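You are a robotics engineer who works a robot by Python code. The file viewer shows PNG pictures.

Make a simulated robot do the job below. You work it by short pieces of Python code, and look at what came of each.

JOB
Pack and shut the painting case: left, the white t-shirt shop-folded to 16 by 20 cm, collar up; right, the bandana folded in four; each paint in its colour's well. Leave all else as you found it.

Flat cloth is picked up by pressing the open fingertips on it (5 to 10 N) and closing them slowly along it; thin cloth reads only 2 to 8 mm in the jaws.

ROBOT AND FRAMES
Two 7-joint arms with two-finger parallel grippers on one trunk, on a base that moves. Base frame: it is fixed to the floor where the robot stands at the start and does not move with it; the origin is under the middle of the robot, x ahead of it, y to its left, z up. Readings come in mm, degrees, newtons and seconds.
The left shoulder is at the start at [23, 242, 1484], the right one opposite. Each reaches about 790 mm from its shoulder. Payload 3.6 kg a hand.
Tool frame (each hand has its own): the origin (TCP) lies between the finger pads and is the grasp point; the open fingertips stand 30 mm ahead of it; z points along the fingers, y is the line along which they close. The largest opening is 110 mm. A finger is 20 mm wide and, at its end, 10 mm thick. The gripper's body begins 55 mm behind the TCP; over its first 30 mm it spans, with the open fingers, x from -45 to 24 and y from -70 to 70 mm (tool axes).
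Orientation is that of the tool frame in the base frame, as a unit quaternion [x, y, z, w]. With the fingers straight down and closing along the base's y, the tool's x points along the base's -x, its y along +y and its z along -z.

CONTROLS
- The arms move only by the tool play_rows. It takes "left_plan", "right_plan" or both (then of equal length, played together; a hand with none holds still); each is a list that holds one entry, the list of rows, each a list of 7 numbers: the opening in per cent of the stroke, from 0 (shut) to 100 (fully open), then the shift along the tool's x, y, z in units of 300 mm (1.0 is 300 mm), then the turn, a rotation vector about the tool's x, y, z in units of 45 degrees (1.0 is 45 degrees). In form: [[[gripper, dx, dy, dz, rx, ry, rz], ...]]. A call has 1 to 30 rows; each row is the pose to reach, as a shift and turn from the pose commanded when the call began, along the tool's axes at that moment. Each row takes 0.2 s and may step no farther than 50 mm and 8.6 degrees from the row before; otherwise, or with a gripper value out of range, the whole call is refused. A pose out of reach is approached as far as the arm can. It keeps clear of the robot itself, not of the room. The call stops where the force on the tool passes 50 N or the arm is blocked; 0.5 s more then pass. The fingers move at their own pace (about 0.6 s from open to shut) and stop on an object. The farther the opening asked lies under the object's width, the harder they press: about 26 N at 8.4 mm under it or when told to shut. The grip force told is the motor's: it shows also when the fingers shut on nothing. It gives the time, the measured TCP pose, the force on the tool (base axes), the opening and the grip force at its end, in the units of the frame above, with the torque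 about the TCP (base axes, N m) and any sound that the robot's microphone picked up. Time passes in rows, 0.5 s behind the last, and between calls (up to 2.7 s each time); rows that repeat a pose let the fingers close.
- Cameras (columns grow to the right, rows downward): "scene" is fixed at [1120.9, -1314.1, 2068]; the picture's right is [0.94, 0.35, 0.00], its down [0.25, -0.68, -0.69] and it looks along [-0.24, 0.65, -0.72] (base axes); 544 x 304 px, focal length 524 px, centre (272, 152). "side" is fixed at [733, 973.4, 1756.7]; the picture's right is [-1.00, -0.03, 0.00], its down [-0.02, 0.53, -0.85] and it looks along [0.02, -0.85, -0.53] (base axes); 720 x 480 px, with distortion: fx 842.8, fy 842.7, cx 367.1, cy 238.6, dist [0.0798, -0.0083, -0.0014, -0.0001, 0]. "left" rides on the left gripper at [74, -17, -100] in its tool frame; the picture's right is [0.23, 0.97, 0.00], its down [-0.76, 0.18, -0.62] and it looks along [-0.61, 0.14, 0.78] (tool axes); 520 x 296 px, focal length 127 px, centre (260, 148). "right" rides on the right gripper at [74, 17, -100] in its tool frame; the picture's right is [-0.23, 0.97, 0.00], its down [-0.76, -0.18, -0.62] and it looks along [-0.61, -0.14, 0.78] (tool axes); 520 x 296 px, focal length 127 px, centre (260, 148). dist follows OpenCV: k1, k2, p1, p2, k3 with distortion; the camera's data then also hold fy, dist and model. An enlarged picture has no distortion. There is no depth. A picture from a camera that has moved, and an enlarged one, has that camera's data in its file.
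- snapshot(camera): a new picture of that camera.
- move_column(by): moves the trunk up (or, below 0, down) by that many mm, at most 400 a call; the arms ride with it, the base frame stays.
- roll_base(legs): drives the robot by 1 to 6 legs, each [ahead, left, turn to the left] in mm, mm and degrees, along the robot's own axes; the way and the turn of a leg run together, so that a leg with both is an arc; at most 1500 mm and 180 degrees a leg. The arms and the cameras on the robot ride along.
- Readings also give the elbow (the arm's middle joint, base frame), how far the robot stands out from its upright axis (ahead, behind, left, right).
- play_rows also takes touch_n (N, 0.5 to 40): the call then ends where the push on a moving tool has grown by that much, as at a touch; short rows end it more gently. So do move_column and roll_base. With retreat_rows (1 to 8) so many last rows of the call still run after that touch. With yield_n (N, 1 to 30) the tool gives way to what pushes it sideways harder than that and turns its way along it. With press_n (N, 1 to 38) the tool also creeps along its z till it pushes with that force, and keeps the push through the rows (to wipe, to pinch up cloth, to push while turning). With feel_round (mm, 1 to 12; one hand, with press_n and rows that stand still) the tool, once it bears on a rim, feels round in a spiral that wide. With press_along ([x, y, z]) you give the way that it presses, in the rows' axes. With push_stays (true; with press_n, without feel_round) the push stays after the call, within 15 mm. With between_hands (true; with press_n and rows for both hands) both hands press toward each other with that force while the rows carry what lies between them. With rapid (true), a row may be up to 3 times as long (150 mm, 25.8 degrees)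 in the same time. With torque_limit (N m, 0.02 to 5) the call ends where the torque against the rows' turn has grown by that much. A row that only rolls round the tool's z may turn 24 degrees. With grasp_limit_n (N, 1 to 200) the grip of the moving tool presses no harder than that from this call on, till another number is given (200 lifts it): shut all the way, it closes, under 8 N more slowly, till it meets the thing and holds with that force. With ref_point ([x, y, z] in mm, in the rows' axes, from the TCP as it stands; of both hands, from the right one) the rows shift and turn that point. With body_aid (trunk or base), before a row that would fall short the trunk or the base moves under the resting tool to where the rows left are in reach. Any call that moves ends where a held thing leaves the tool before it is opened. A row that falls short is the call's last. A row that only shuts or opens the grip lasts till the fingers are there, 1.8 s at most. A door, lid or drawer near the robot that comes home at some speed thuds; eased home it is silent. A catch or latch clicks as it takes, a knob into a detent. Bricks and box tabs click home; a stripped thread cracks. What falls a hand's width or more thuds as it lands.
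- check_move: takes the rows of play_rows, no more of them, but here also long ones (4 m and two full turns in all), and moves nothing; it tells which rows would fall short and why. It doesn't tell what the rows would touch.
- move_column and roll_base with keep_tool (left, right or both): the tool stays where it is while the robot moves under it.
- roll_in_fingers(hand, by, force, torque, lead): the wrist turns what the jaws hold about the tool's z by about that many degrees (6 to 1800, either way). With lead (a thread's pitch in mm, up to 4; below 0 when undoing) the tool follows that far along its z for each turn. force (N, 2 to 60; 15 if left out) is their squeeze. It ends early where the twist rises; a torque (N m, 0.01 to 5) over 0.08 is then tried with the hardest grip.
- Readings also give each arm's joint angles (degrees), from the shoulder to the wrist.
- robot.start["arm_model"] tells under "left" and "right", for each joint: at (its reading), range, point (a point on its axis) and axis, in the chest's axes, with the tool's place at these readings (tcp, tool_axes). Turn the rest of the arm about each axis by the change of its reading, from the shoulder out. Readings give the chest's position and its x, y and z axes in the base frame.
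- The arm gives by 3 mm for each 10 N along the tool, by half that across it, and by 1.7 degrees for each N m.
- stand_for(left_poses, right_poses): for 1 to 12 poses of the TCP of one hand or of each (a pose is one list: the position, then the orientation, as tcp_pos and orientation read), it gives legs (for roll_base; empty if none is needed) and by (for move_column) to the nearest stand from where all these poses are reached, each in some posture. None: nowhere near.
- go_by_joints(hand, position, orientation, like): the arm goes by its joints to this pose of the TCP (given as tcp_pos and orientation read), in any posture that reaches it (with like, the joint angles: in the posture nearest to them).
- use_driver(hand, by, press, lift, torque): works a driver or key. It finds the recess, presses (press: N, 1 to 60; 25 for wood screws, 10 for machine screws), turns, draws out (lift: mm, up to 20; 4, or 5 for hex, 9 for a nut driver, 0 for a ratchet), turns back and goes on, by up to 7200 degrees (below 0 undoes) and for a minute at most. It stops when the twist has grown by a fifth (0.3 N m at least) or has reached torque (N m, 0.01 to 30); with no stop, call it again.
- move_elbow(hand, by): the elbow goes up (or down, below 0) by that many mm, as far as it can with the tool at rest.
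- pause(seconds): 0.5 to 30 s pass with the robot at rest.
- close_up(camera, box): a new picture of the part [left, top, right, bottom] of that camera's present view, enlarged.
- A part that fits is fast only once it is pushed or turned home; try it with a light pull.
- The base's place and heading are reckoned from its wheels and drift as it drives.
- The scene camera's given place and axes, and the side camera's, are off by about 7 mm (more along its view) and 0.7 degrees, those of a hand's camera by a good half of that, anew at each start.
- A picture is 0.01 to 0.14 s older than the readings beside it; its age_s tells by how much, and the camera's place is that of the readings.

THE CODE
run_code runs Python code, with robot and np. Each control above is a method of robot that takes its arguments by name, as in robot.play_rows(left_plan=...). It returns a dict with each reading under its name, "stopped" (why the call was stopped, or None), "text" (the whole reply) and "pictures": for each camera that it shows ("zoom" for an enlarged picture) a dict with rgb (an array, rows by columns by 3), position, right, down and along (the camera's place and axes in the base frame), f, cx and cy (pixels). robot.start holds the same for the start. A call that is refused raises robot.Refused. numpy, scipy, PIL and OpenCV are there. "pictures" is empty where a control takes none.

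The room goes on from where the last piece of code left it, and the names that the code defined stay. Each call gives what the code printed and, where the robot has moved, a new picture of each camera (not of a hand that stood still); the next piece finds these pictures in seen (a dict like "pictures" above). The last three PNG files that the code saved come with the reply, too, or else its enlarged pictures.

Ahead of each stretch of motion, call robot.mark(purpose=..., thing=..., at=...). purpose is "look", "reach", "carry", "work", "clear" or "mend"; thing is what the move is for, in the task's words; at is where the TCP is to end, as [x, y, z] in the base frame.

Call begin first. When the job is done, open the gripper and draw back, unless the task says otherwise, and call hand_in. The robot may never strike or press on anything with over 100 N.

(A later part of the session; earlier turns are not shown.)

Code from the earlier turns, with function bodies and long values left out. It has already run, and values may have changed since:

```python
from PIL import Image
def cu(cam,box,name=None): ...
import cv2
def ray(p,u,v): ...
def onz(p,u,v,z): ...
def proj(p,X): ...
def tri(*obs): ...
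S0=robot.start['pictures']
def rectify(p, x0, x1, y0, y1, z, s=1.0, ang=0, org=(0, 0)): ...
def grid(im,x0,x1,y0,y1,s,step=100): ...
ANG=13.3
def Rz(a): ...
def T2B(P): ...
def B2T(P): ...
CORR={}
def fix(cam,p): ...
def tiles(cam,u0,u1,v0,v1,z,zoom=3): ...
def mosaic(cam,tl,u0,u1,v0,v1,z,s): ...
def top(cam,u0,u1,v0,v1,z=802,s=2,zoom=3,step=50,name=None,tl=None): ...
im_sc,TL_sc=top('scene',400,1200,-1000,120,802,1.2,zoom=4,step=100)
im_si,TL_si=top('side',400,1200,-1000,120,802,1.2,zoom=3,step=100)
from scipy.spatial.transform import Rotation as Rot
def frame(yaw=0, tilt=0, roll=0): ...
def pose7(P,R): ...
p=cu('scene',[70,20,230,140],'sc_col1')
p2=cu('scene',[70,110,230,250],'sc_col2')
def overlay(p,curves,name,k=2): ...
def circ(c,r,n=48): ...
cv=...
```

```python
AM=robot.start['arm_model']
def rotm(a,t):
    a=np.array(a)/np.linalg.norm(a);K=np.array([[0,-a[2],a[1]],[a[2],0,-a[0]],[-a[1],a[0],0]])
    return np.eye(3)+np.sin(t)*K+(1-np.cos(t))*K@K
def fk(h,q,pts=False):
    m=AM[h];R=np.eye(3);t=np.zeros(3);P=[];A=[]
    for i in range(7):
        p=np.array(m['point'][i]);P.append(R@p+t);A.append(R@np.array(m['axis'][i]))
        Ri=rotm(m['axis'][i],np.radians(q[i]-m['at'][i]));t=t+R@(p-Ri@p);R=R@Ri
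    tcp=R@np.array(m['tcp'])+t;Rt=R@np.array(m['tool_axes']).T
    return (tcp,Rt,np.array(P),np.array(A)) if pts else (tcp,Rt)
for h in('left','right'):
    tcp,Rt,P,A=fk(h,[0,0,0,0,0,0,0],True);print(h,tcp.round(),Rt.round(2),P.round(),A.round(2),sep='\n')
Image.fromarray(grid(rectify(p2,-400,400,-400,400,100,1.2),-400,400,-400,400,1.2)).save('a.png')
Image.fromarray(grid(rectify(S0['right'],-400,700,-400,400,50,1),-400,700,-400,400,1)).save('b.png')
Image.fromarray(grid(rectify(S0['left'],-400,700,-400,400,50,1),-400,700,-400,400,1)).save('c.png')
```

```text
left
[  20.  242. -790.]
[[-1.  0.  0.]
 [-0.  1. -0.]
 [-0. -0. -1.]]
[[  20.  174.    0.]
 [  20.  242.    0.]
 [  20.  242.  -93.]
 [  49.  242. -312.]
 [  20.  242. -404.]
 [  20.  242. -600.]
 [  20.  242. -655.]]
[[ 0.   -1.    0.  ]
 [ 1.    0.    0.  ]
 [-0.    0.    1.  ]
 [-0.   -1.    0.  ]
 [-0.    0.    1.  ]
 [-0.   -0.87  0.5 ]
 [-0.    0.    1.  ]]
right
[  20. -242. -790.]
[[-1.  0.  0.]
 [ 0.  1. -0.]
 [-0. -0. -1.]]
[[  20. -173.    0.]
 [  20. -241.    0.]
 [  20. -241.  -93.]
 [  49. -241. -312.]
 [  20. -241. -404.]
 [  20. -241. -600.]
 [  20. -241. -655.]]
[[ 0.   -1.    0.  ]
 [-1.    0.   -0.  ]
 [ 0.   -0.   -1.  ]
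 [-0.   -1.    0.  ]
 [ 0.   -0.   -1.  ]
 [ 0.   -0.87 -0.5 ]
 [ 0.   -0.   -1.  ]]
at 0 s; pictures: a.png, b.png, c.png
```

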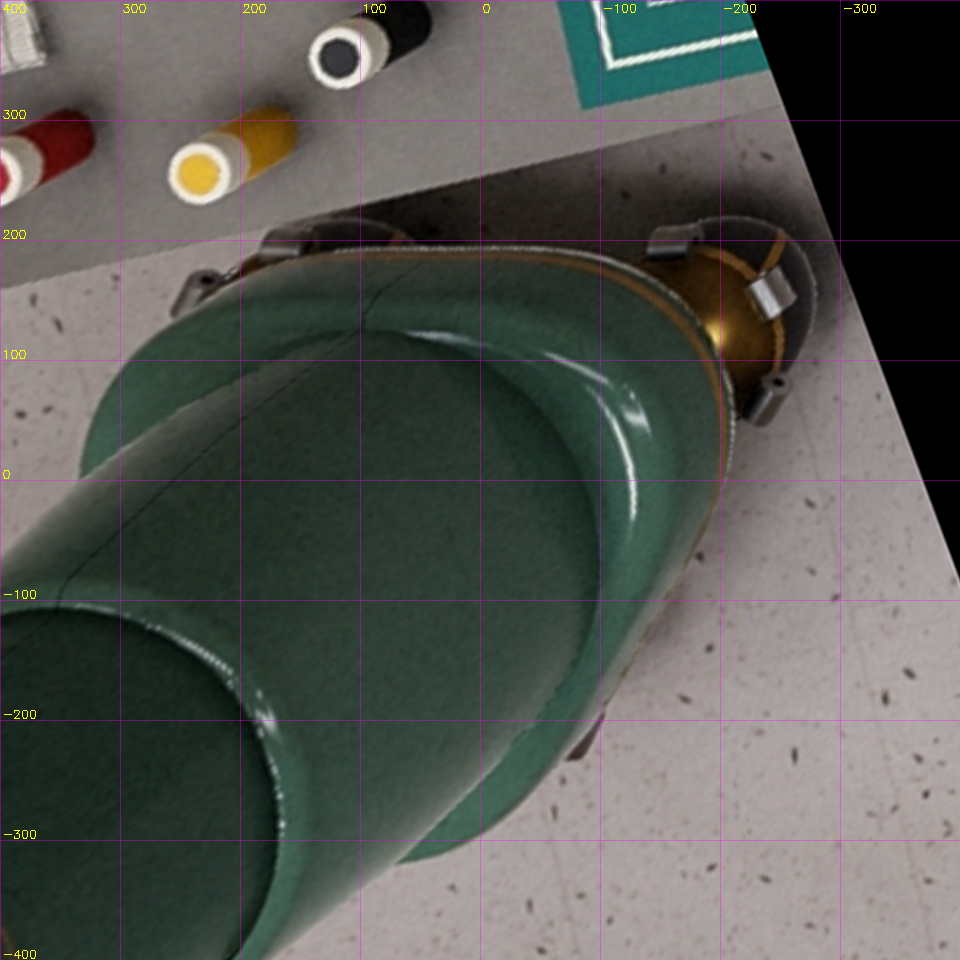

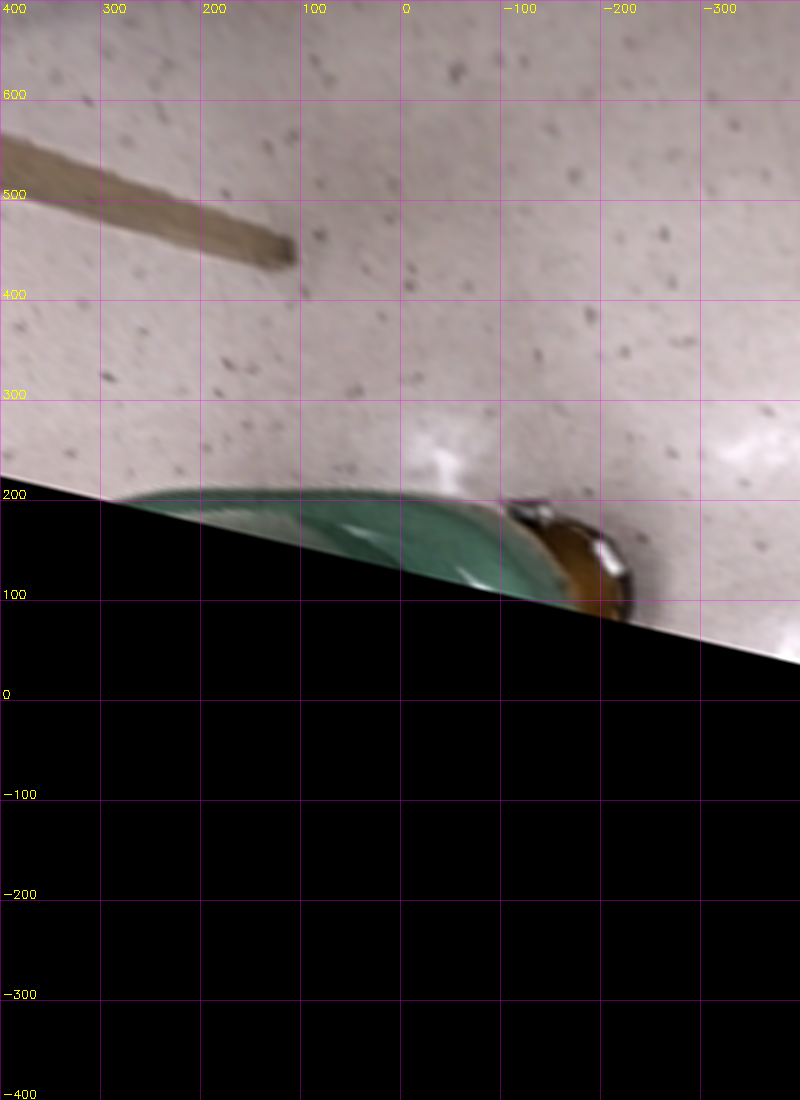

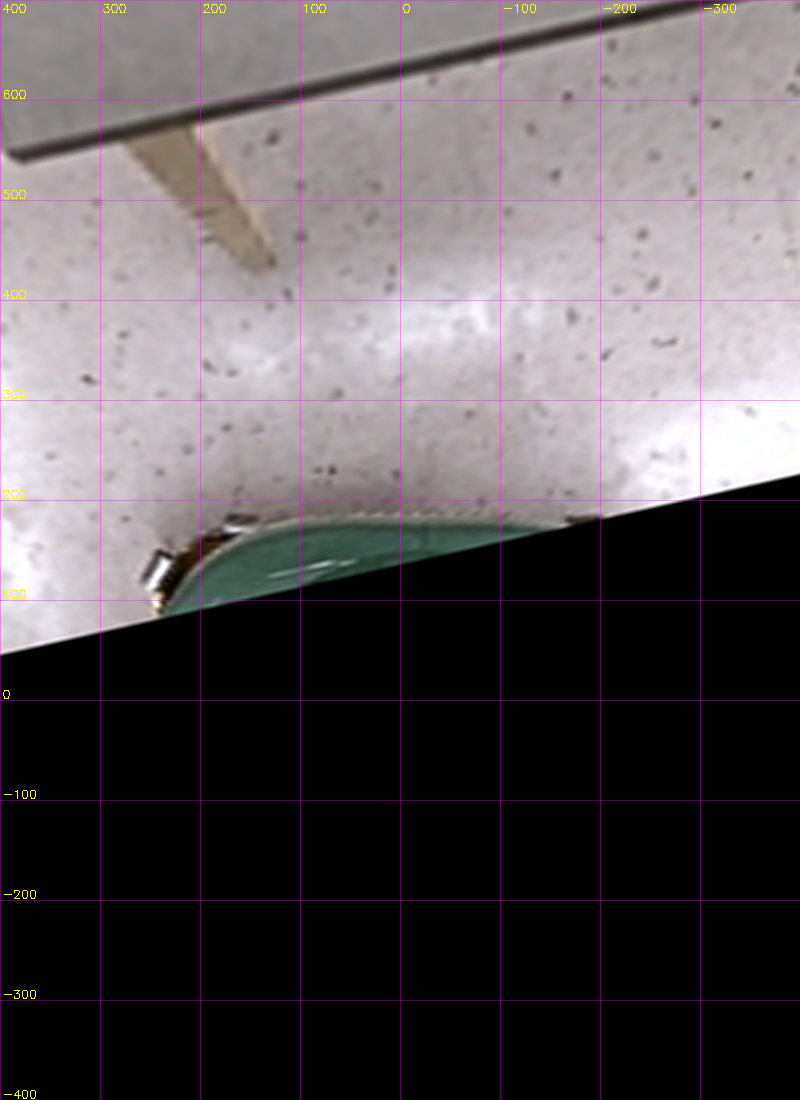

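```python
ST=robot.start
def tool(st,h): return np.array(st[h+'_tcp_pos'],float),Rot.from_quat(st[h+'_orientation']).as_matrix()
def finger_curves(st,h,W=None):
    P,R=tool(st,h);w=st[h+'_gripper_width']/2;out=[]
    if W is not None: P,R=W(P,R)
    for s in(1,-1):
        c=np.array([[10,s*w,30],[-10,s*w,30],[-10,s*(w+10),30],[10,s*(w+10),30],[10,s*w,30]])
        out.append((P+c@R.T,(255,255,0)))
        for k in range(4): out.append((P+np.array([c[k],c[k]-[0,0,25]])@R.T,(255,0,255)))
    return out
def look_at(cam,X,zoom=6):
    base=S0[cam];H,W=base['rgb'].shape[:2];uv=proj(fix(cam,base),X)[0];tw,th=W/zoom,H/zoom
    cx=np.clip(uv[0],tw/2,W-tw/2);cy=np.clip(uv[1],th/2,H-th/2)
    return cu(cam,[int(round(cx-tw/2)),int(round(cy-th/2)),int(round(cx+tw/2)),int(round(cy+th/2))])
G={}
ims=[]
for cam in('scene','side'):
    row=[]
    for h in('left','right'):
        P,R=tool(ST,h);p=look_at(cam,P+R@[0,0,15],5);G[cam,h]=p
        row.append(overlay(p,finger_curves(ST,h),'tmp.png',k=1.3 if cam=='scene' else 1))
    Image.fromarray(np.hstack(row)).save(f'g_{cam}.png')
pl=cu('left',[130,70,390,218]);pr=cu('right',[130,70,390,218]);G['left','left']=pl;G['right','right']=pr
Image.fromarray(np.hstack([overlay(pl,finger_curves(ST,'left'),'tmp.png',1.4),overlay(pr,finger_curves(ST,'right'),'tmp.png',1.4)])).save('tmp.png')
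```

```text
at 0 s; pictures: g_scene.png, g_side.png, tmp.png
```

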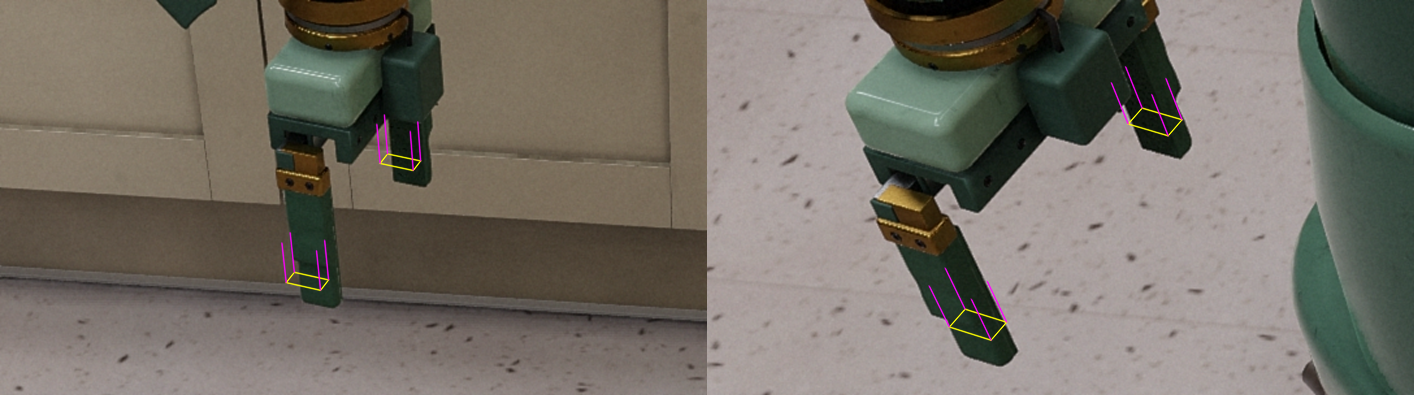

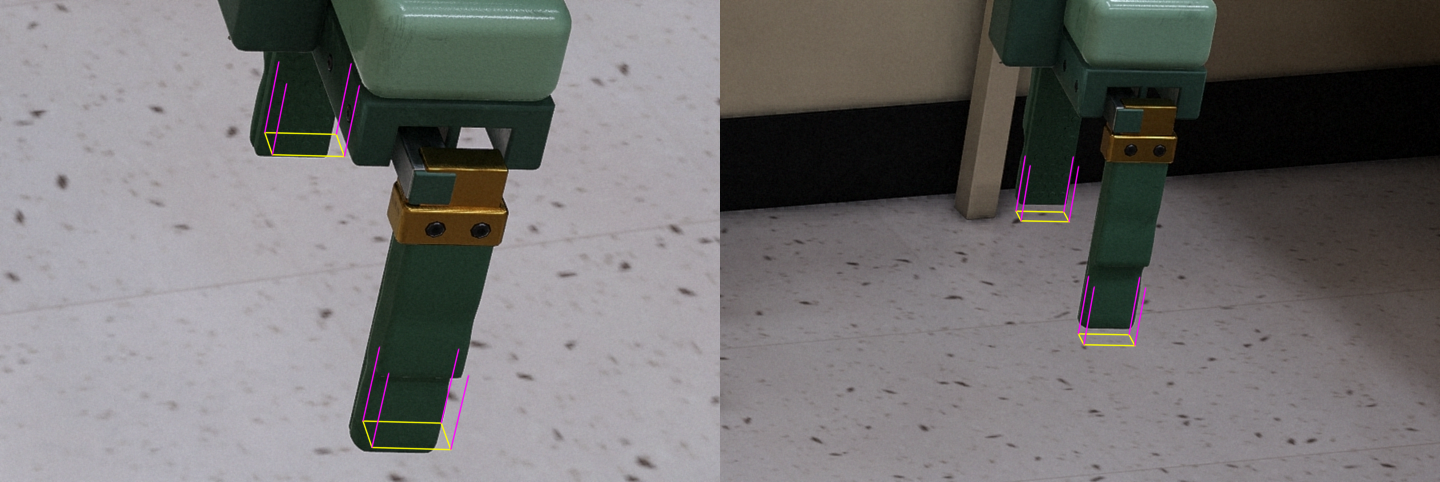

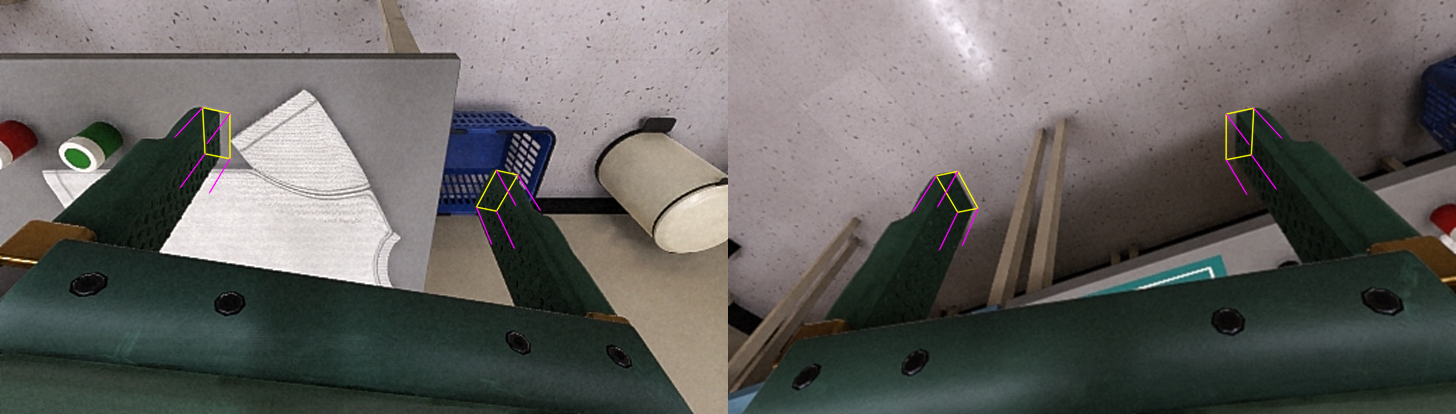

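```python
im_l,TL_l=top('left',400,1200,-1000,120,802,1.2,zoom=5,step=100)
def blobs(im,box,mask,amin=20,amax=2000):
    x0,y0,x1,y1=box;m=mask(im[y0:y1,x0:x1].astype(int)).astype(np.uint8)
    n,lab,st,cen=cv2.connectedComponentsWithStats(m)
    return [(cen[i][0]+x0+.5,cen[i][1]+y0+.5,st[i][4]) for i in range(1,n) if amin<st[i][4]<amax]
def px2T(x,y,u1=1200,v1=120,s=1.2): return np.array([u1-y/s,v1-x/s])
D={}
for n,im,box in(('scene',im_sc,(995,580,1200,815)),('side',im_si,(995,595,1240,835)),('left',im_l,(990,585,1245,835))):
    b=blobs(im,box,lambda a:a[...,0]>140,50,600);D[n]=np.array([px2T(x,y) for x,y,a in b]);print(n,len(b),[a for x,y,a in b][:40])
```

```text
scene 30 [np.int32(159), np.int32(156), np.int32(153), np.int32(154), np.int32(155), np.int32(155), np.int32(153), np.int32(157), np.int32(155), np.int32(159), np.int32(153), np.int32(156), np.int32(155), np.int32(150), np.int32(160), np.int32(157), np.int32(146), np.int32(154), np.int32(156), np.int32(151), np.int32(157), np.int32(147), np.int32(148), np.int32(153), np.int32(160), np.int32(160), np.int32(161), np.int32(156), np.int32(157), np.int32(158)]
side 36 [np.int32(161), np.int32(161), np.int32(161), np.int32(165), np.int32(164), np.int32(167), np.int32(164), np.int32(156), np.int32(157), np.int32(157), np.int32(155), np.int32(165), np.int32(161), np.int32(153), np.int32(156), np.int32(158), np.int32(155), np.int32(162), np.int32(163), np.int32(157), np.int32(158), np.int32(159), np.int32(160), np.int32(162), np.int32(162), np.int32(158), np.int32(158), np.int32(158), np.int32(158), np.int32(160), np.int32(165), np.int32(164), np.int32(162), np.int32(161), np.int32(167), np.int32(167)]
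left 31 [np.int32(156), np.int32(179), np.int32(174), np.int32(173), np.int32(173), np.int32(174), np.int32(177), np.int32(173), np.int32(170), np.int32(168), np.int32(170), np.int32(169), np.int32(175), np.int32(171), np.int32(168), np.int32(167), np.int32(169), np.int32(171), np.int32(174), np.int32(170), np.int32(170), np.int32(165), np.int32(168), np.int32(172), np.int32(168), np.int32(164), np.int32(170), np.int32(169), np.int32(169), np.int32(172), np.int32(123)]
at 0 s; pictures: top_left.png
```

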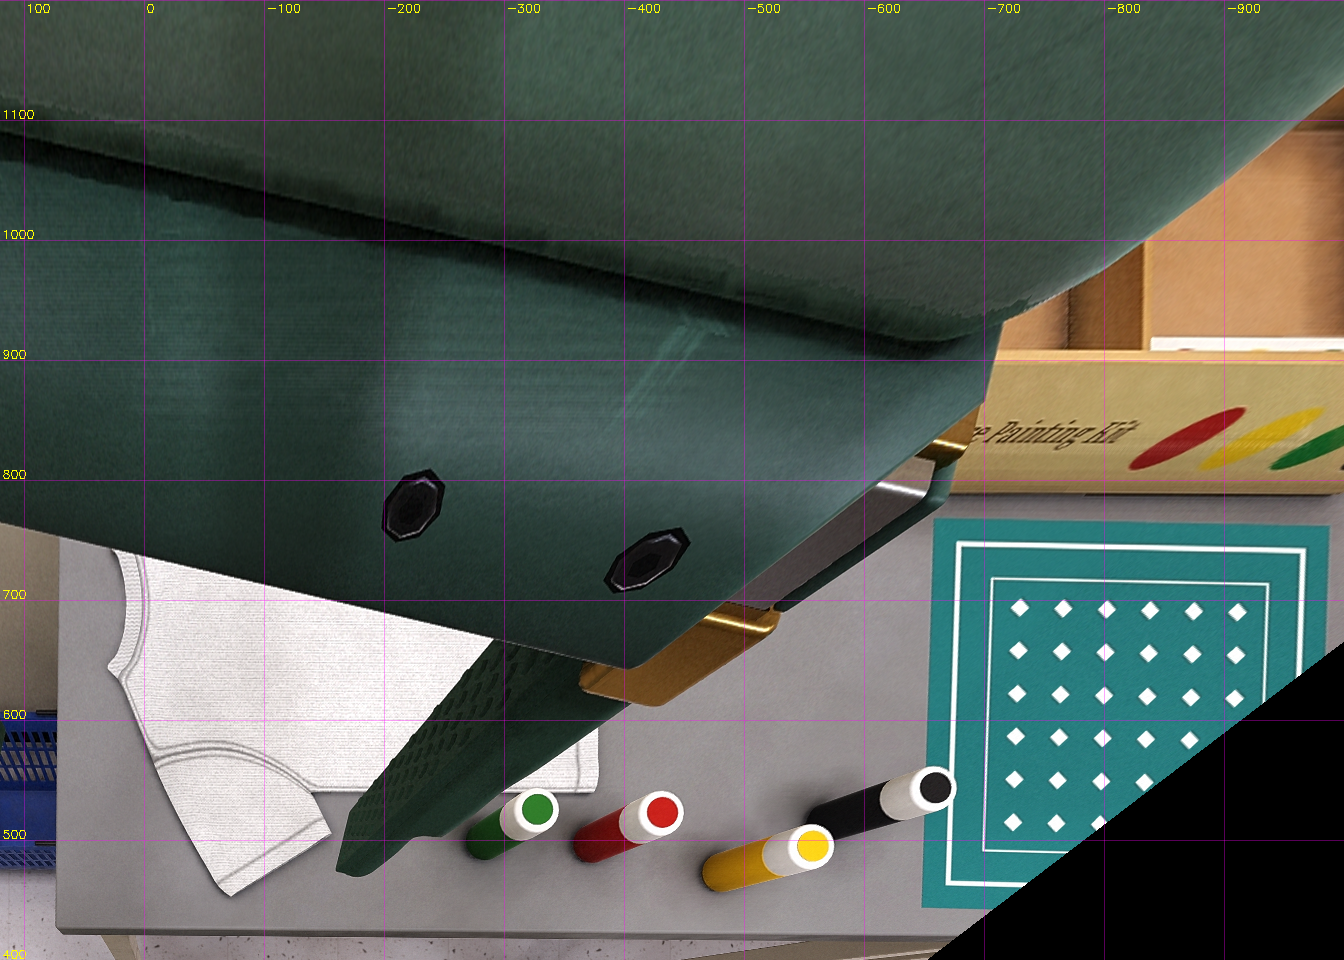

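```python
from scipy.optimize import least_squares
OBS=[] # (cam, pointname, unit dir in base under told pose)
def addm(cam,name,x,y):
    X=T2B([*px2T(x,y),802]);d=X-S0[cam]['position'];OBS.append((cam,name,d/np.linalg.norm(d)))
def addp(cam,name,p,u,v): OBS.append((cam,name,ray(p,u,v)[1]))
for cam in D:
    for u,v in D[cam]:
        off={'scene':(707,-720),'side':(695,-722),'left':(694,-728)}[cam]
        i=int(round((off[0]-u)/35.5));j=int(round((off[1]-v)/35.8))
        if cam=='left' and i==5 and j==2: continue
        if (i+j)%2==0:
            X=T2B([u,v,802]);d=X-S0[cam]['position'];OBS.append((cam,f'd{i}{j}',d/np.linalg.norm(d)))
feat={'bNL':dict(scene=(920.5,886),side=(915,901.5),left=(922,907.5)),'bFL':dict(scene=(924,504),side=(927,517.5),left=(934,518)),
'bFR':dict(side=(1316,528),left=(1328.5,526)),'bNR':dict(side=(1303,912)),
'tNL':dict(scene=(72.5,911),left=(56,927)),'tFL':dict(scene=(60,53)),
'sNlow':dict(scene=(333,821),side=(332,834),left=(331.5,832.5)),'sNhigh':dict(scene=(238,882),side=(233,892),left=(231,896)),
'sFlow':dict(scene=(327,372),side=(337,380)),'sFhigh':dict(scene=(232,310)),
'hemN':dict(scene=(591,776),side=(594,788),left=(597,792)),'hemF':dict(scene=(588,417),side=(598,428)),
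'neckN':dict(scene=(113,656),left=(107.5,667)),'neckF':dict(scene=(111,539)),
'pG':dict(scene=(430.5,838.5),side=(548,864),left=(537.5,809.5)),'pR':dict(scene=(539.5,840.5),side=(660.5,867),left=(662,812.5)),
'pY':dict(scene=(671,869.5),side=(795,897.5),left=(812.5,846)),'pK':dict(scene=(775.5,817.5),side=(905,846),left=(935,787.5)),
'wR':dict(scene=(1047,430),side=(1144,450.5)),'wY':dict(scene=(1113.5,430),side=(1212.5,451)),'wG':dict(scene=(1180,430.5),side=(1280.5,451.5)),
'cNL':dict(scene=(677,483),side=(865,508)),'cFL':dict(scene=(673,114),side=(870,133))}
for k,d in feat.items():
    for cam,xy in d.items(): addm(cam,k,*xy)
FIXP={}
def addf(cam,h,name,loc,off):
    P,R=tool(ST,h);X=P+R@np.array(loc,float);p=G[cam,h];uv=proj(p,X)[0]+off
    FIXP[name]=(h,X);addp(cam,name,p,*uv)
addf('scene','left','f1',[0,-65,30],np.array([14.5,18])/1.3);addf('scene','right','f2',[0,-65,30],np.array([11.5,25])/1.3)
addf('side','left','f3',[0,65,30],np.array([-14,2.]));addf('side','right','f4',[0,65,30],np.array([-1,-17.]))
names=sorted({n for c,n,d in OBS if n not in FIXP});cams=['scene','side','left']
onplane={n:(1 if n[0] in'db' else 0 if n[0]=='t' else 3 if n[0] in'shn' else None) for n in names}
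def X0(n):
    ob=[(S0[c]['position'],d) for c,m,d in OBS if m==n]
    if onplane[n] is not None: o,d=ob[0];return o+d*(802-o[2])/d[2]
    A=sum(np.eye(3)-np.outer(d,d) for o,d in ob);b=sum((np.eye(3)-np.outer(d,d))@o for o,d in ob);return np.linalg.solve(A,b)
x0=np.concatenate([np.zeros(18),[800],np.zeros(6)]+[X0(n) for n in names])
def unpack(x): return {c:(Rot.from_rotvec(x[6*i:6*i+3]/1000).as_matrix(),x[6*i+3:6*i+6]) for i,c in enumerate(cams)},x[18],dict(left=x[19:22],right=x[22:25]),{n:x[25+3*i:28+3*i] for i,n in enumerate(names)}
def res(x):
    C,zt,E,P=unpack(x);r=[]
    for c,n,d in OBS:
        X=FIXP[n][1]+E[FIXP[n][0]] if n in FIXP else P[n]
        o=S0[c]['position']+C[c][1]+(E['left'] if c=='left' else 0);dd=C[c][0]@d
        r+=list(np.cross(dd,X-o)/(0.5 if n[0] in 'dpwb' else 1.2))
    for n in names:
        if onplane[n] is not None: r.append((P[n][2]-zt-onplane[n])/(0.2 if n[0] in 'dbt' else 1.5))
    for a in('pR','pY','pK'): r.append((P[a][2]-P['pG'][2])/.2)
    for a in('wY','wG'): r.append((P[a][2]-P['wR'][2])/.2)
    r.append((P['cNL'][2]-P['cFL'][2])/.3)
    for i,c in enumerate(cams):
        k=.55 if c=='left' else 1
        r+=list(x[6*i:6*i+3]/(8*k))+list(x[6*i+3:6*i+6]/(6*k*(.7 if c=='left' else 1)))
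    r+=list(x[19:25]/2.5)
    return np.array(r)
sol=least_squares(res,x0);C,zt,E,P=unpack(sol.x)
print('rms',np.sqrt(np.mean(sol.fun**2)),'zt',zt,sol.x[:25].round(1))
for n in names:
    if n[0]!='d' or n in('d00','d44'): print(n,B2T(P[n]).round(1))
```

```text
rms 0.266290621760039 zt 798.7795062015261 [ 0.000e+00  1.230e+01 -5.400e+00 -2.000e+00  1.000e+00 -4.000e+00
  3.600e+00  5.400e+00  2.000e+00  0.000e+00 -1.000e-01  5.000e-01
  4.300e+00  2.400e+00  4.300e+00  1.700e+00  1.200e+00 -1.400e+00
  7.988e+02  1.300e+00  1.600e+00 -2.100e+00 -9.000e-01 -1.700e+00
  2.700e+00]
bFL [ 767.9 -643.9  799.7]
bFR [ 760.4 -963.1  799.8]
bNL [ 448.2 -636.6  799.7]
bNR [ 441.  -956.1  799.8]
cFL [1076.8 -497.7  866.8]
cNL [ 786.8 -496.2  866.8]
d00 [ 694.5 -714.2  799.8]
d44 [ 550.4 -851.8  799.8]
hemF [ 841.9 -367.4  802.4]
hemN [ 542.2 -366.2  802.6]
neckF [742.3  34.1 801.8]
neckN [644.4  34.9 801.5]
pG [ 501.4 -276.6  848.2]
pK [ 517.2 -555.6  848.3]
pR [ 499.5 -364.6  848.2]
pY [ 475.8 -470.4  848.2]
sFhigh [932.5 -70.8 801.8]
sFlow [ 880.8 -151.2  802.9]
sNhigh [455.2 -68.  802.6]
sNlow [ 505.7 -149.2  803.4]
tFL [1147.4   72.3  798.8]
tNL [430.2  77.1 798.8]
wG [ 827.2 -876.1  832. ]
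wR [ 827.9 -767.8  832. ]
wY [ 827.6 -822.   832. ]
at 0 s; pictures: none, as the robot has not moved
```

```python
CORR.update({c:C[c] for c in('scene','side')})
ZT=799.0
SH={h:np.array(AM[h]['point'][1]) for h in AM}
def ik(h,P,R,q0,iters=80,qref=None,kn=0.0):
    q=np.array(q0,float);lo,hi=np.array(AM[h]['range']).T
    for it in range(iters):
        t,Rt,Pj,A=fk(h,q,True)
        e=np.concatenate([(P-t),300*Rot.from_matrix(R@Rt.T).as_rotvec()])
        J=np.vstack([np.cross(A,t-Pj).T,300*A.T])
        Jp=J.T@np.linalg.inv(J@J.T+100*np.eye(6));dq=Jp@e
        mid=(lo+hi)/2;g=-((q-mid)/((hi-lo)/2))**5*0.08
        if qref is not None: g=g+kn*np.radians(qref-q)
        dq+=(np.eye(7)-Jp@J)@g*(it<iters-15)
        dq*=min(1,.25/max(1e-9,np.abs(dq).max()));q=np.clip(q+np.degrees(dq),lo,hi)
    t,Rt,Pj,A=fk(h,q,True)
    return q,np.linalg.norm(P-t),np.degrees(np.linalg.norm(Rot.from_matrix(R@Rt.T).as_rotvec())),Pj
def Rv(a): # turn about the table's v axis; a>0: fingers come to point away from the robot
    return Rz(ANG)@Rot.from_euler('y',-a,degrees=True).as_matrix()@Rz(-ANG)
def Ru(a): # turn about the table's u axis; a>0: fingers come to point to the left (+v)
    return Rz(ANG)@Rot.from_euler('x',a,degrees=True).as_matrix()@Rz(-ANG)
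def test(stand,h,poses,q0=None,show=True):
    u,v,hd,zs=stand;Rc=Rz(ANG+hd);c=T2B([u,v,zs]);q=q0 if q0 is not None else [20,45,-40,90,60 if h=='right' else 60,-90,0]
    for F,R in poses:
        tcp=T2B(F)-30*R[:,2];q,e,a,Pj=ik(h,Rc.T@(tcp-c),Rc.T@R,q)
        if show: print(h,np.round(F),'q',q.round(),'err',round(e,1),round(a,1),'d',round(np.linalg.norm(Pj[5]-Pj[1])),'elbow',B2T(Rc@Pj[3]+c).round())
    return q
Lp=[([504,-85,803],frame(-58)),([615,-76,880],Rv(-15)@frame(-58)),([710,-76,812],Rv(-35)@frame(-58)),([900,-105,803],frame(-32,10)),([650,-105,815],Rv(35)@frame(-32))]
Rp=[([551,-336,803],frame(0)),([615,-318,855],Rv(-20)@frame(0)),([675,-318,812],Rv(-45)@frame(0)),([833,-336,803],frame(0)),([711,-318,812],Rv(40)@frame(0))]
for stand in[(280,-280,0,1234),(270,-270,-5,1234)]:
    print(stand);test(stand,'left',Lp,AM['left']['at']);test(stand,'right',Rp,AM['right']['at'])
def p7(F,R): return list(map(float,T2B(F)-30*R[:,2]))+list(map(float,Rot.from_matrix(R).as_quat()))
r=robot.stand_for(left_poses=[p7(*a) for a in Lp],right_poses=[p7(*a) for a in Rp]);print(r['text'])
```

```text
(280, -280, 0, 1234)
left [504 -85 803] q [   9.   44.  -50.  132.   78. -124.   47.] err 0.0 0.0 d 298 elbow [355. 162. 999.]
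left [615 -76 880] q [  61.   45.  -80.  108.  119. -114.   41.] err 0.0 0.0 d 400 elbow [ 512.  163. 1123.]
left [710 -76 812] q [  61.   12.  -74.   35.  128. -132.   13.] err 0.0 0.0 d 590 elbow [ 576.    2. 1091.]
left [ 900 -105  803] q [ 65.   3. -61.  18.  81. -76.   1.] err 6.7 0.4 d 602 elbow [ 589.  -47. 1115.]
left [ 650 -105  815] q [ 26.  45. -70. 124.  34. -94.  71.] err 0.0 0.0 d 335 elbow [ 415.  162. 1022.]
right [ 551 -336  803] q [  43.   24.  -83.  114.   85. -116.  124.] err 0.0 0.0 d 377 elbow [ 506. -622. 1021.]
right [ 615 -318  855] q [  66.   16.  -89.   88.  121. -108.  106.] err 0.0 0.0 d 473 elbow [ 580. -582. 1108.]
right [ 675 -318  812] q [  63.  -17.  -29.    2.   82. -132.   68.] err 21.7 4.8 d 601 elbow [ 573. -414. 1124.]
right [ 833 -336  803] q [ 65. -13. -51.  12.  68. -88.  49.] err 0.1 0.0 d 603 elbow [ 577. -427. 1123.]
right [ 711 -318  812] q [ 24.  15. -63. 102.  22. -99.  95.] err 0.0 0.0 d 423 elbow [ 438. -575.  958.]
(270, -270, -5, 1234)
left [504 -85 803] q [   5.   45.  -46.  133.   76. -123.   50.] err 0.0 0.0 d 292 elbow [ 368.  170. 1000.]
left [615 -76 880] q [  58.   49.  -76.  110.  118. -114.   44.] err 0.0 0.0 d 391 elbow [ 522.  170. 1120.]
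left [710 -76 812] q [  60.   20.  -76.   42.  131. -130.   16.] err 0.0 0.0 d 580 elbow [ 583.   25. 1091.]
left [ 900 -105  803] q [ 64.  10. -64.  23.  85. -77.   5.] err 0.0 0.0 d 599 elbow [ 598.  -30. 1110.]
left [ 650 -105  815] q [ 28.  48. -73. 125.  34. -96.  79.] err 0.0 0.0 d 329 elbow [ 443.  170. 1034.]
right [ 551 -336  803] q [  45.   21.  -83.  110.   85. -115.  117.] err 0.0 0.0 d 394 elbow [ 477. -616. 1024.]
right [ 615 -318  855] q [  66.   11.  -89.   81.  122. -111.  101.] err 0.0 0.0 d 495 elbow [ 551. -567. 1109.]
right [ 675 -318  812] q [  54.  -17.  -20.   23.   80. -149.   83.] err 37.6 8.1 d 600 elbow [ 531. -435. 1082.]
right [ 833 -336  803] q [ 60. -14. -41.  23.  56. -94.  52.] err 23.1 2.5 d 599 elbow [ 545. -444. 1103.]
right [ 711 -318  812] q [ 22.   9. -59.  98.  19. -93.  84.] err 0.0 0.0 d 439 elbow [ 398. -549.  951.]
legs: None
by: None
at 0 s; pictures: scene, side
```

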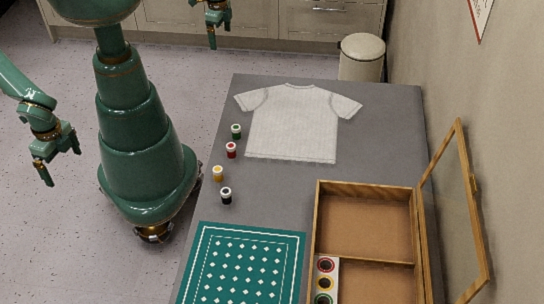

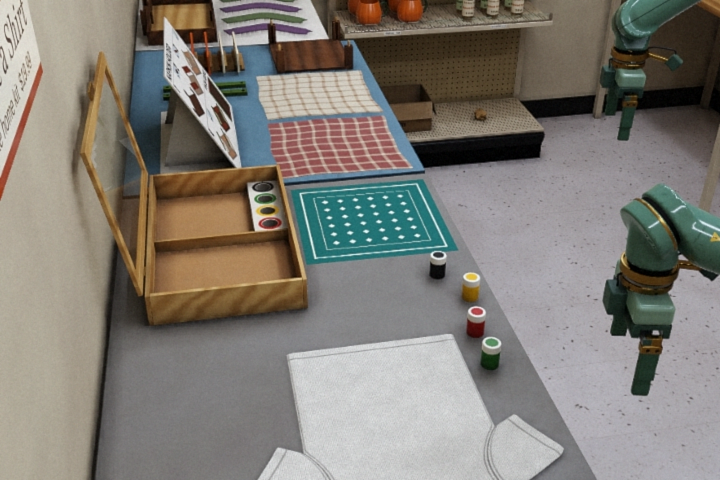

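```python
def brief(r):
    print('t',r['time'],'stopped:',r['stopped'],'base',r.get('robot x, y, heading'),'chest',r.get('chest position'))
    for h in('left','right'):
        F,R=tip(r,h);print(' ',h,'tip',F.round(1),'z-axis',B2T(R[:,2]).round(2),'F',r[h+'_contact_force'],'w',r[h+'_gripper_width'],'grip',r[h+'_finger_force'],'q',np.round(r[h+'_joint angles']).astype(int).tolist(),'elb',B2T(r[h+'_elbow']).round().tolist())
    ex=[l for l in r['text'].split('\n') if not l.startswith(('left_','right_','time','trunk travel','robot x','stands out','chest '))]
    if ex: print('  >>',' | '.join(ex))
ODO=[np.eye(3),np.zeros(3)] # true = R@told + t (base frame)
HOFF={'left':np.zeros(3),'right':np.zeros(3)}
def toolW(st,h):
    P,R=tool(st,h);return ODO[0]@P+ODO[1]+HOFF[h],ODO[0]@R
def tip(st,h):
    P,R=toolW(st,h);return B2T(P+30*R[:,2]),R
def told(h,F,R):
    P=T2B(F)-30*R[:,2];return ODO[0].T@(P-ODO[1]-HOFF[h]),ODO[0].T@R
def mark(purpose,thing,h,F,R): robot.mark(purpose=purpose,thing=thing,at=[float(x) for x in told(h,F,R)[0].round()])
def leg_to(u,v,hd):
    x,y,a=ST['robot x, y, heading'];tg=ODO[0].T@(T2B([u,v,0])-ODO[1]);da=ANG+hd-np.degrees(np.arctan2(ODO[0][1,0],ODO[0][0,0]))-a
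    d=Rz(-a-da/2)@(tg-[x,y,0]);k=1 if abs(da)<1e-3 else np.radians(da/2)/np.sin(np.radians(da/2))
    return [float(d[0]*k),float(d[1]*k),float(da)]
leg=leg_to(285,-262,0);print(leg)
mark('reach','white t-shirt','left',[504,-85,803],frame(-58))
ST=robot.roll_base(legs=[leg]);brief(ST);print(B2T([*ST['robot x, y, heading'][:2],0]))
```

```text
[310.76918221343055, -229.24070701067984, 13.100000000000001]
t 4.5 stopped: None base [334.0, -194.3, 13.3] chest [334.0, -191.4, 1483.7]
  left tip [ 682.8 -182.7 1014.5] z-axis [ 0. -0. -1.] F [0.0, 0.2, 0.1] w 110.0 grip 0.0 q [19, -3, -27, 85, 52, -129, 74] elb [427.0, -52.0, 1198.0]
  right tip [ 547.9 -891.8 1031.2] z-axis [ 0.01 -0.   -1.  ] F [-0.1, -0.2, 0.0] w 110.0 grip 0.0 q [10, 82, -46, 74, 109, -61, 3] elb [330.0, -812.0, 1425.0]
[ 280.34307957 -265.9252672     0.        ]
at 4 s; pictures: scene, right, left, side
```

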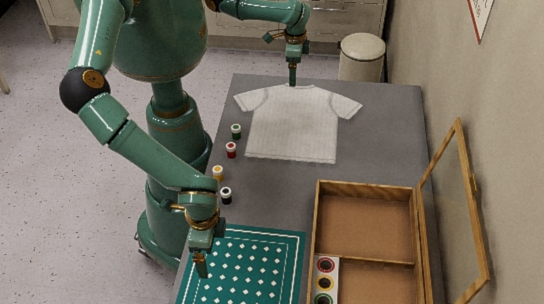

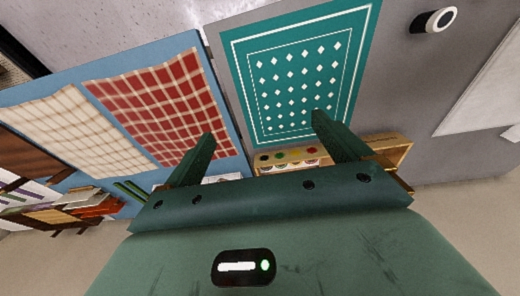

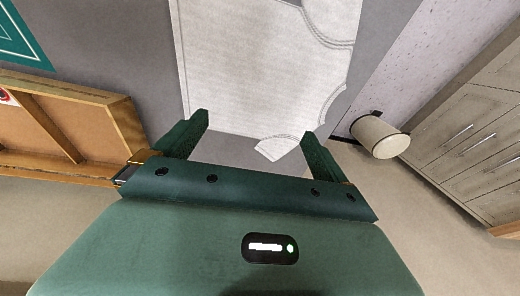

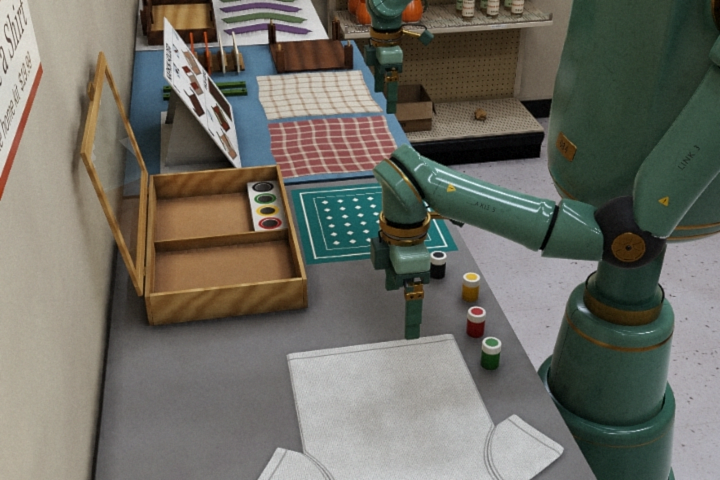

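```python
HC={}
for h in('left','right'):
    Pt,Rt=tool(robot.start,h);p=S0[h];Rc=np.stack([p['right'],p['down'],p['along']],1)
    U_,_,V_=np.linalg.svd(Rc);Rc=U_@V_
    pos=p['position'].copy()
    if h=='left': Rc=C['left'][0]@Rc;pos=pos+C['left'][1]
    HC[h]=[Rt.T@Rc,Rt.T@(pos-Pt)]
HOFF['left']=E['left'].copy();HOFF['right']=E['right'].copy()
_fix0=fix
def fix(cam,p):
    if p.get('fixed'): return p
    if cam in HC:
        Pt,Rt=toolW(p.get('st',ST),cam);q=dict(p);Rc=Rt@HC[cam][0]
        q.update(position=Pt+Rt@HC[cam][1],right=Rc[:,0],down=Rc[:,1],along=Rc[:,2]);return q
    return _fix0(cam,p)
_cu=cu
def cu(cam,box,name=None):
    p=_cu(cam,box,name);p['st']=ST;return p
def tiles(cam,u0,u1,v0,v1,z,zoom=3):
    base=S0[cam];H,W=base['rgb'].shape[:2];q=fix(cam,base)
    X=T2B([[u,v,z] for u in np.linspace(u0,u1,12) for v in np.linspace(v0,v1,12)]);X=X[(X-q['position'])@q['along']>20]
    uv=proj(q,X);uv=uv[(uv[:,0]>-60)&(uv[:,0]<W+60)&(uv[:,1]>-60)&(uv[:,1]<H+60)]
    a=np.clip(uv.min(0)-4,0,[W,H]);b=np.clip(uv.max(0)+4,0,[W,H])
    tw,th=W/zoom,H/zoom
    nx=max(1,int(np.ceil((b[0]-a[0])/(tw*.92))));ny=max(1,int(np.ceil((b[1]-a[1])/(th*.92))))
    out=[]
    for i in range(nx):
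        for j in range(ny):
            cx=a[0]+(b[0]-a[0])*(i+.5)/nx;cy=a[1]+(b[1]-a[1])*(j+.5)/ny
            cx=np.clip(cx,tw/2,W-tw/2);cy=np.clip(cy,th/2,H-th/2)
            out.append(cu(cam,[int(round(cx-tw/2)),int(round(cy-th/2)),int(round(cx+tw/2)),int(round(cy+th/2))]))
    return out
PW={n:B2T(P[n]) for n in names}
def topm(cam,u0,u1,v0,v1,z=800,s=1.5,zoom=3,step=50,name=None,pts=None,tl=None,save=True):
    tl=tl or tiles(cam,u0,u1,v0,v1,z,zoom);raw=mosaic(cam,tl,u0,u1,v0,v1,z,s);im=grid(raw,u0,u1,v0,v1,s,step)
    for X in (pts or []):
        cv2.drawMarker(im,(int(round((v1-X[1])*s-.5)),int(round((u1-X[0])*s-.5))),(255,0,0),cv2.MARKER_CROSS,9,1)
    if save: Image.fromarray(im).save(name or f'top_{cam}.png')
    return raw,tl,im
flat=[X for n,X in PW.items() if X[2]<810]
imR,TR1,_=topm('right',400,820,-1000,-300,800,1.8,zoom=3,pts=flat)
imL,TL1,_=topm('left',400,1000,-700,120,802,1.5,zoom=3,pts=flat)
```

```text
at 4 s; pictures: top_right.png, top_left.png
```

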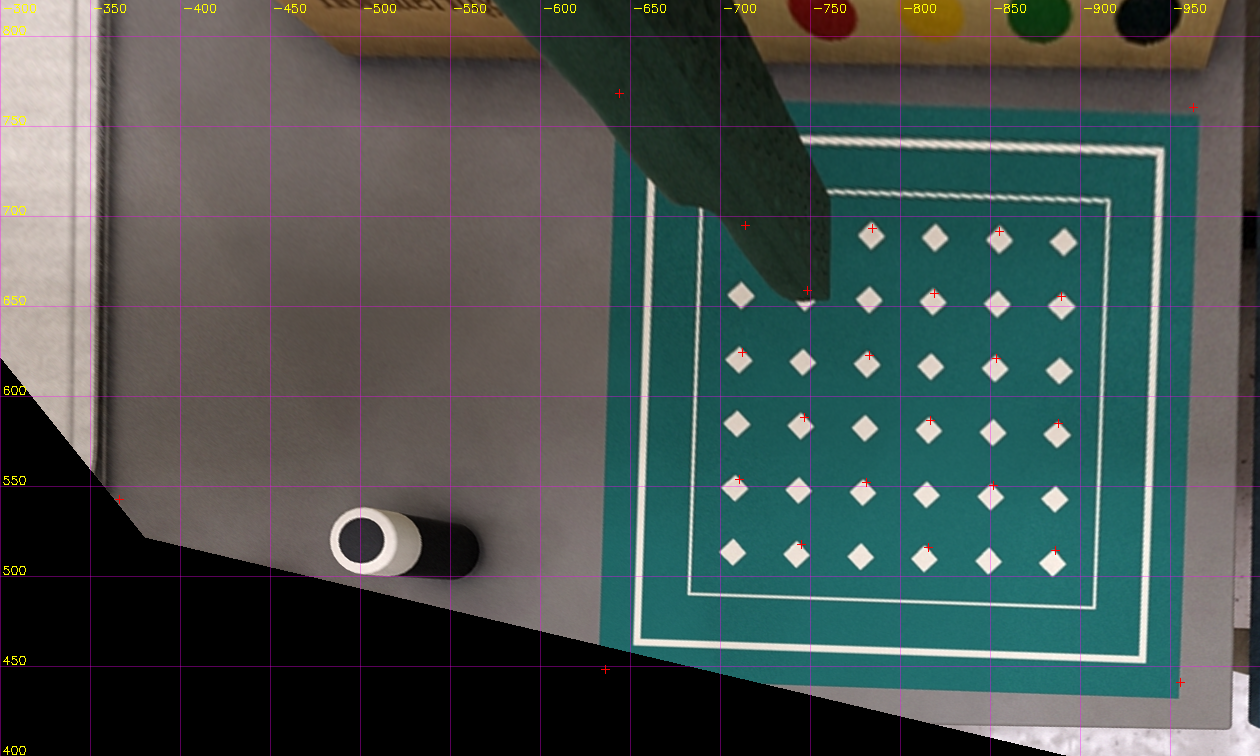

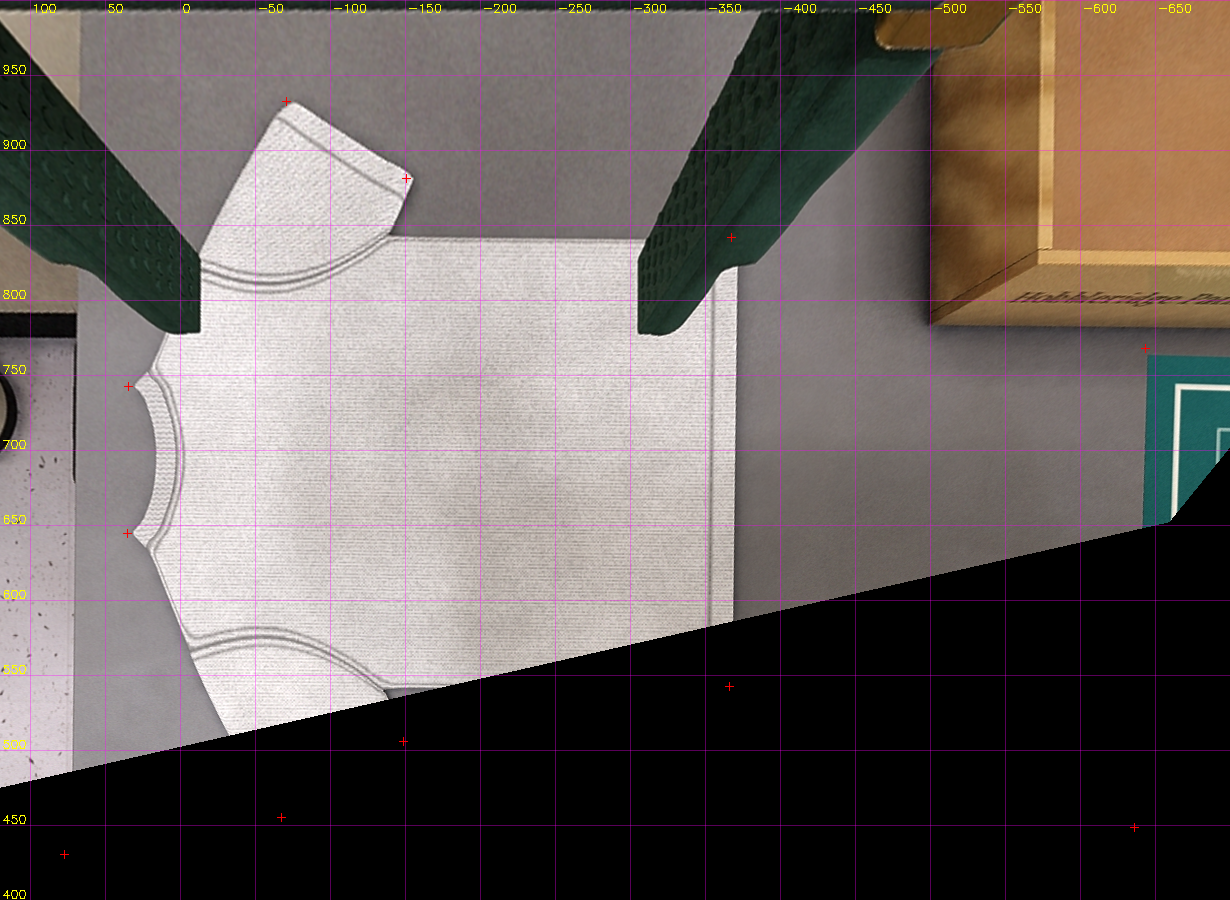

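```python
ODO[1]=T2B([1.5,2.5,0])
from scipy.spatial.transform import Slerp,RotationSpline
from scipy.interpolate import CubicSpline,PchipInterpolator
def pct(w): return float(np.clip(w/110*100,0,100))
GW={'left':110,'right':110}
def to_rows(h,seq):
    P0,R0=tool(ST,h);rows=[]
    for w,F,R in seq:
        P,Rr=told(h,F,R)
        rows.append([pct(w)]+[float(x) for x in R0.T@(P-P0)/300]+[float(x) for x in np.degrees(Rot.from_matrix(R0.T@Rr).as_rotvec())/45])
    return rows
def curve(h,wps):
    # smooth curve through the waypoints (w,F,R) from the present pose; gives f(s in 0..1) and its length in rows at full speed
    F0,R0=tip(ST,h);W=[GW[h]]+[a[0] for a in wps];Fs=np.array([F0]+[a[1] for a in wps],float);Rs=Rot.from_matrix([R0]+[a[2] for a in wps])
    d=np.maximum(np.maximum(np.linalg.norm(np.diff(Fs,axis=0),axis=1)/50,np.degrees((Rs[:-1].inv()*Rs[1:]).magnitude())/8.6),1e-3)
    t=np.concatenate([[0],np.cumsum(d)]);L=t[-1];t/=L
    fp=PchipInterpolator(t,Fs);sl=Slerp(t,Rs)
    return (lambda s:(float(np.interp(s,t,W)),fp(s),sl(np.clip(s,0,1)).as_matrix())),L
def ease(n,a=0.25):
    x=(np.arange(n)+.5)/n;v=np.minimum(1,np.minimum(x,1-x)/a+.12);s=np.cumsum(v);return s/s[-1]
def okrows(rows):
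    a=np.array([[0]*7]+rows);dp=np.linalg.norm(np.diff(a[:,1:4],axis=0),axis=1)*300;r=Rot.from_rotvec(np.radians(a[:,4:]*45))
    return dp.max()<49 and np.degrees((r[:-1].inv()*r[1:]).magnitude()).max()<8.3
def plan(L=None,R=None,n=None,speed=1.0):
    cs={h:curve(h,w) for h,w in(('left',L),('right',R)) if w}
    n=n or max(2,int(np.ceil(max(c[1] for c in cs.values())/speed*1.2)))
    while True:
        seq={h:[c[0](s) for s in ease(n)] for h,c in cs.items()}
        if all(okrows(to_rows(h,q)) for h,q in seq.items()): return seq
        n+=1
def chk(seq):
    r=robot.check_move(**{h+'_plan':[to_rows(h,q)] for h,q in seq.items()});print(len(next(iter(seq.values()))),'rows:',r['text']);return r
def play(seq,quiet=False,**kw):
    global ST
    ST=robot.play_rows(**{h+'_plan':[to_rows(h,q)] for h,q in seq.items()},**kw)
    for h,q in seq.items(): GW[h]=q[-1][0]
    if not quiet: brief(ST)
    return ST
ax=np.array([np.cos(np.radians(32)),np.sin(np.radians(32)),0])
cuff=np.array([455.2,-68,0])*.6+np.array([505.7,-149.2,0])*.4
WL=40;WR=38
gL=cuff+ax*(2+10+WL/2);gL[2]=803
gR=np.array([551.5,-366.2+2+10+WR/2,803]);print(gL,gR)
seq=plan(L=[(WL,gL+[0,0,290],frame(-58))],R=[(WR,gR+[0,0,290],frame(0))]);r=chk(seq)
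```

```text
[502.53753908 -83.52258354 803.        ] [ 551.5 -335.2  803. ]
15 rows: every row is in reach
at 4 s; pictures: scene, side
```

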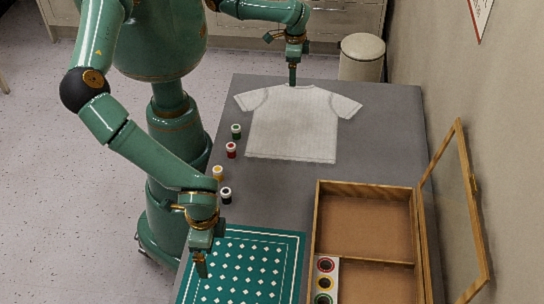

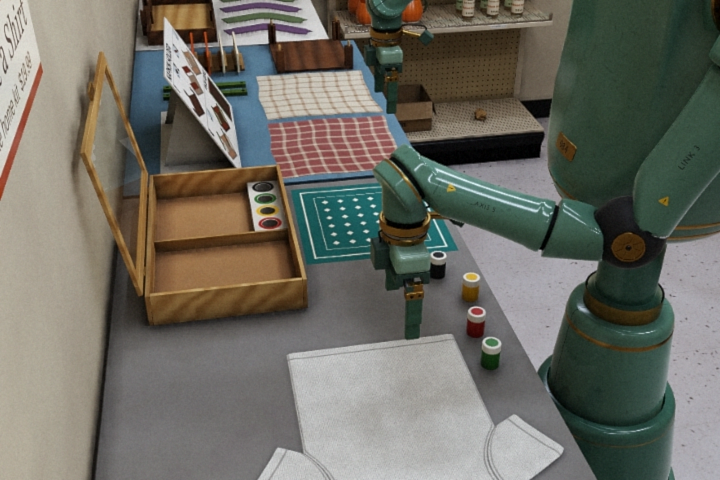

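```python
mark('reach','white t-shirt','left',gL,frame(-58))
play(seq)
print(ST['stands out'])
```

```text
t 8.0 stopped: None base [334.0, -194.3, 13.3] chest [334.9, -191.7, 1483.8]
  left tip [ 502.4  -84.7 1093.3] z-axis [ 0.    0.01 -1.  ] F [0.0, 0.0, -0.2] w 41.8 grip 0.2 q [8, 36, -44, 139, 95, -149, 66] elb [357.0, 147.0, 1225.0]
  right tip [ 551.9 -335.  1093.6] z-axis [-0. -0. -1.] F [0.0, 0.1, -0.1] w 37.0 grip 0.1 q [38, 25, -72, 121, 94, -133, 130] elb [489.0, -613.0, 1257.0]
  >> left joints allow a turn about the tool's z of: [240.0, -100.0] | right joints allow a turn about the tool's z of: [40.0, -310.0]
[330.0, 320.0, 490.0, 420.0]
at 8 s; pictures: scene, right, left, side
```

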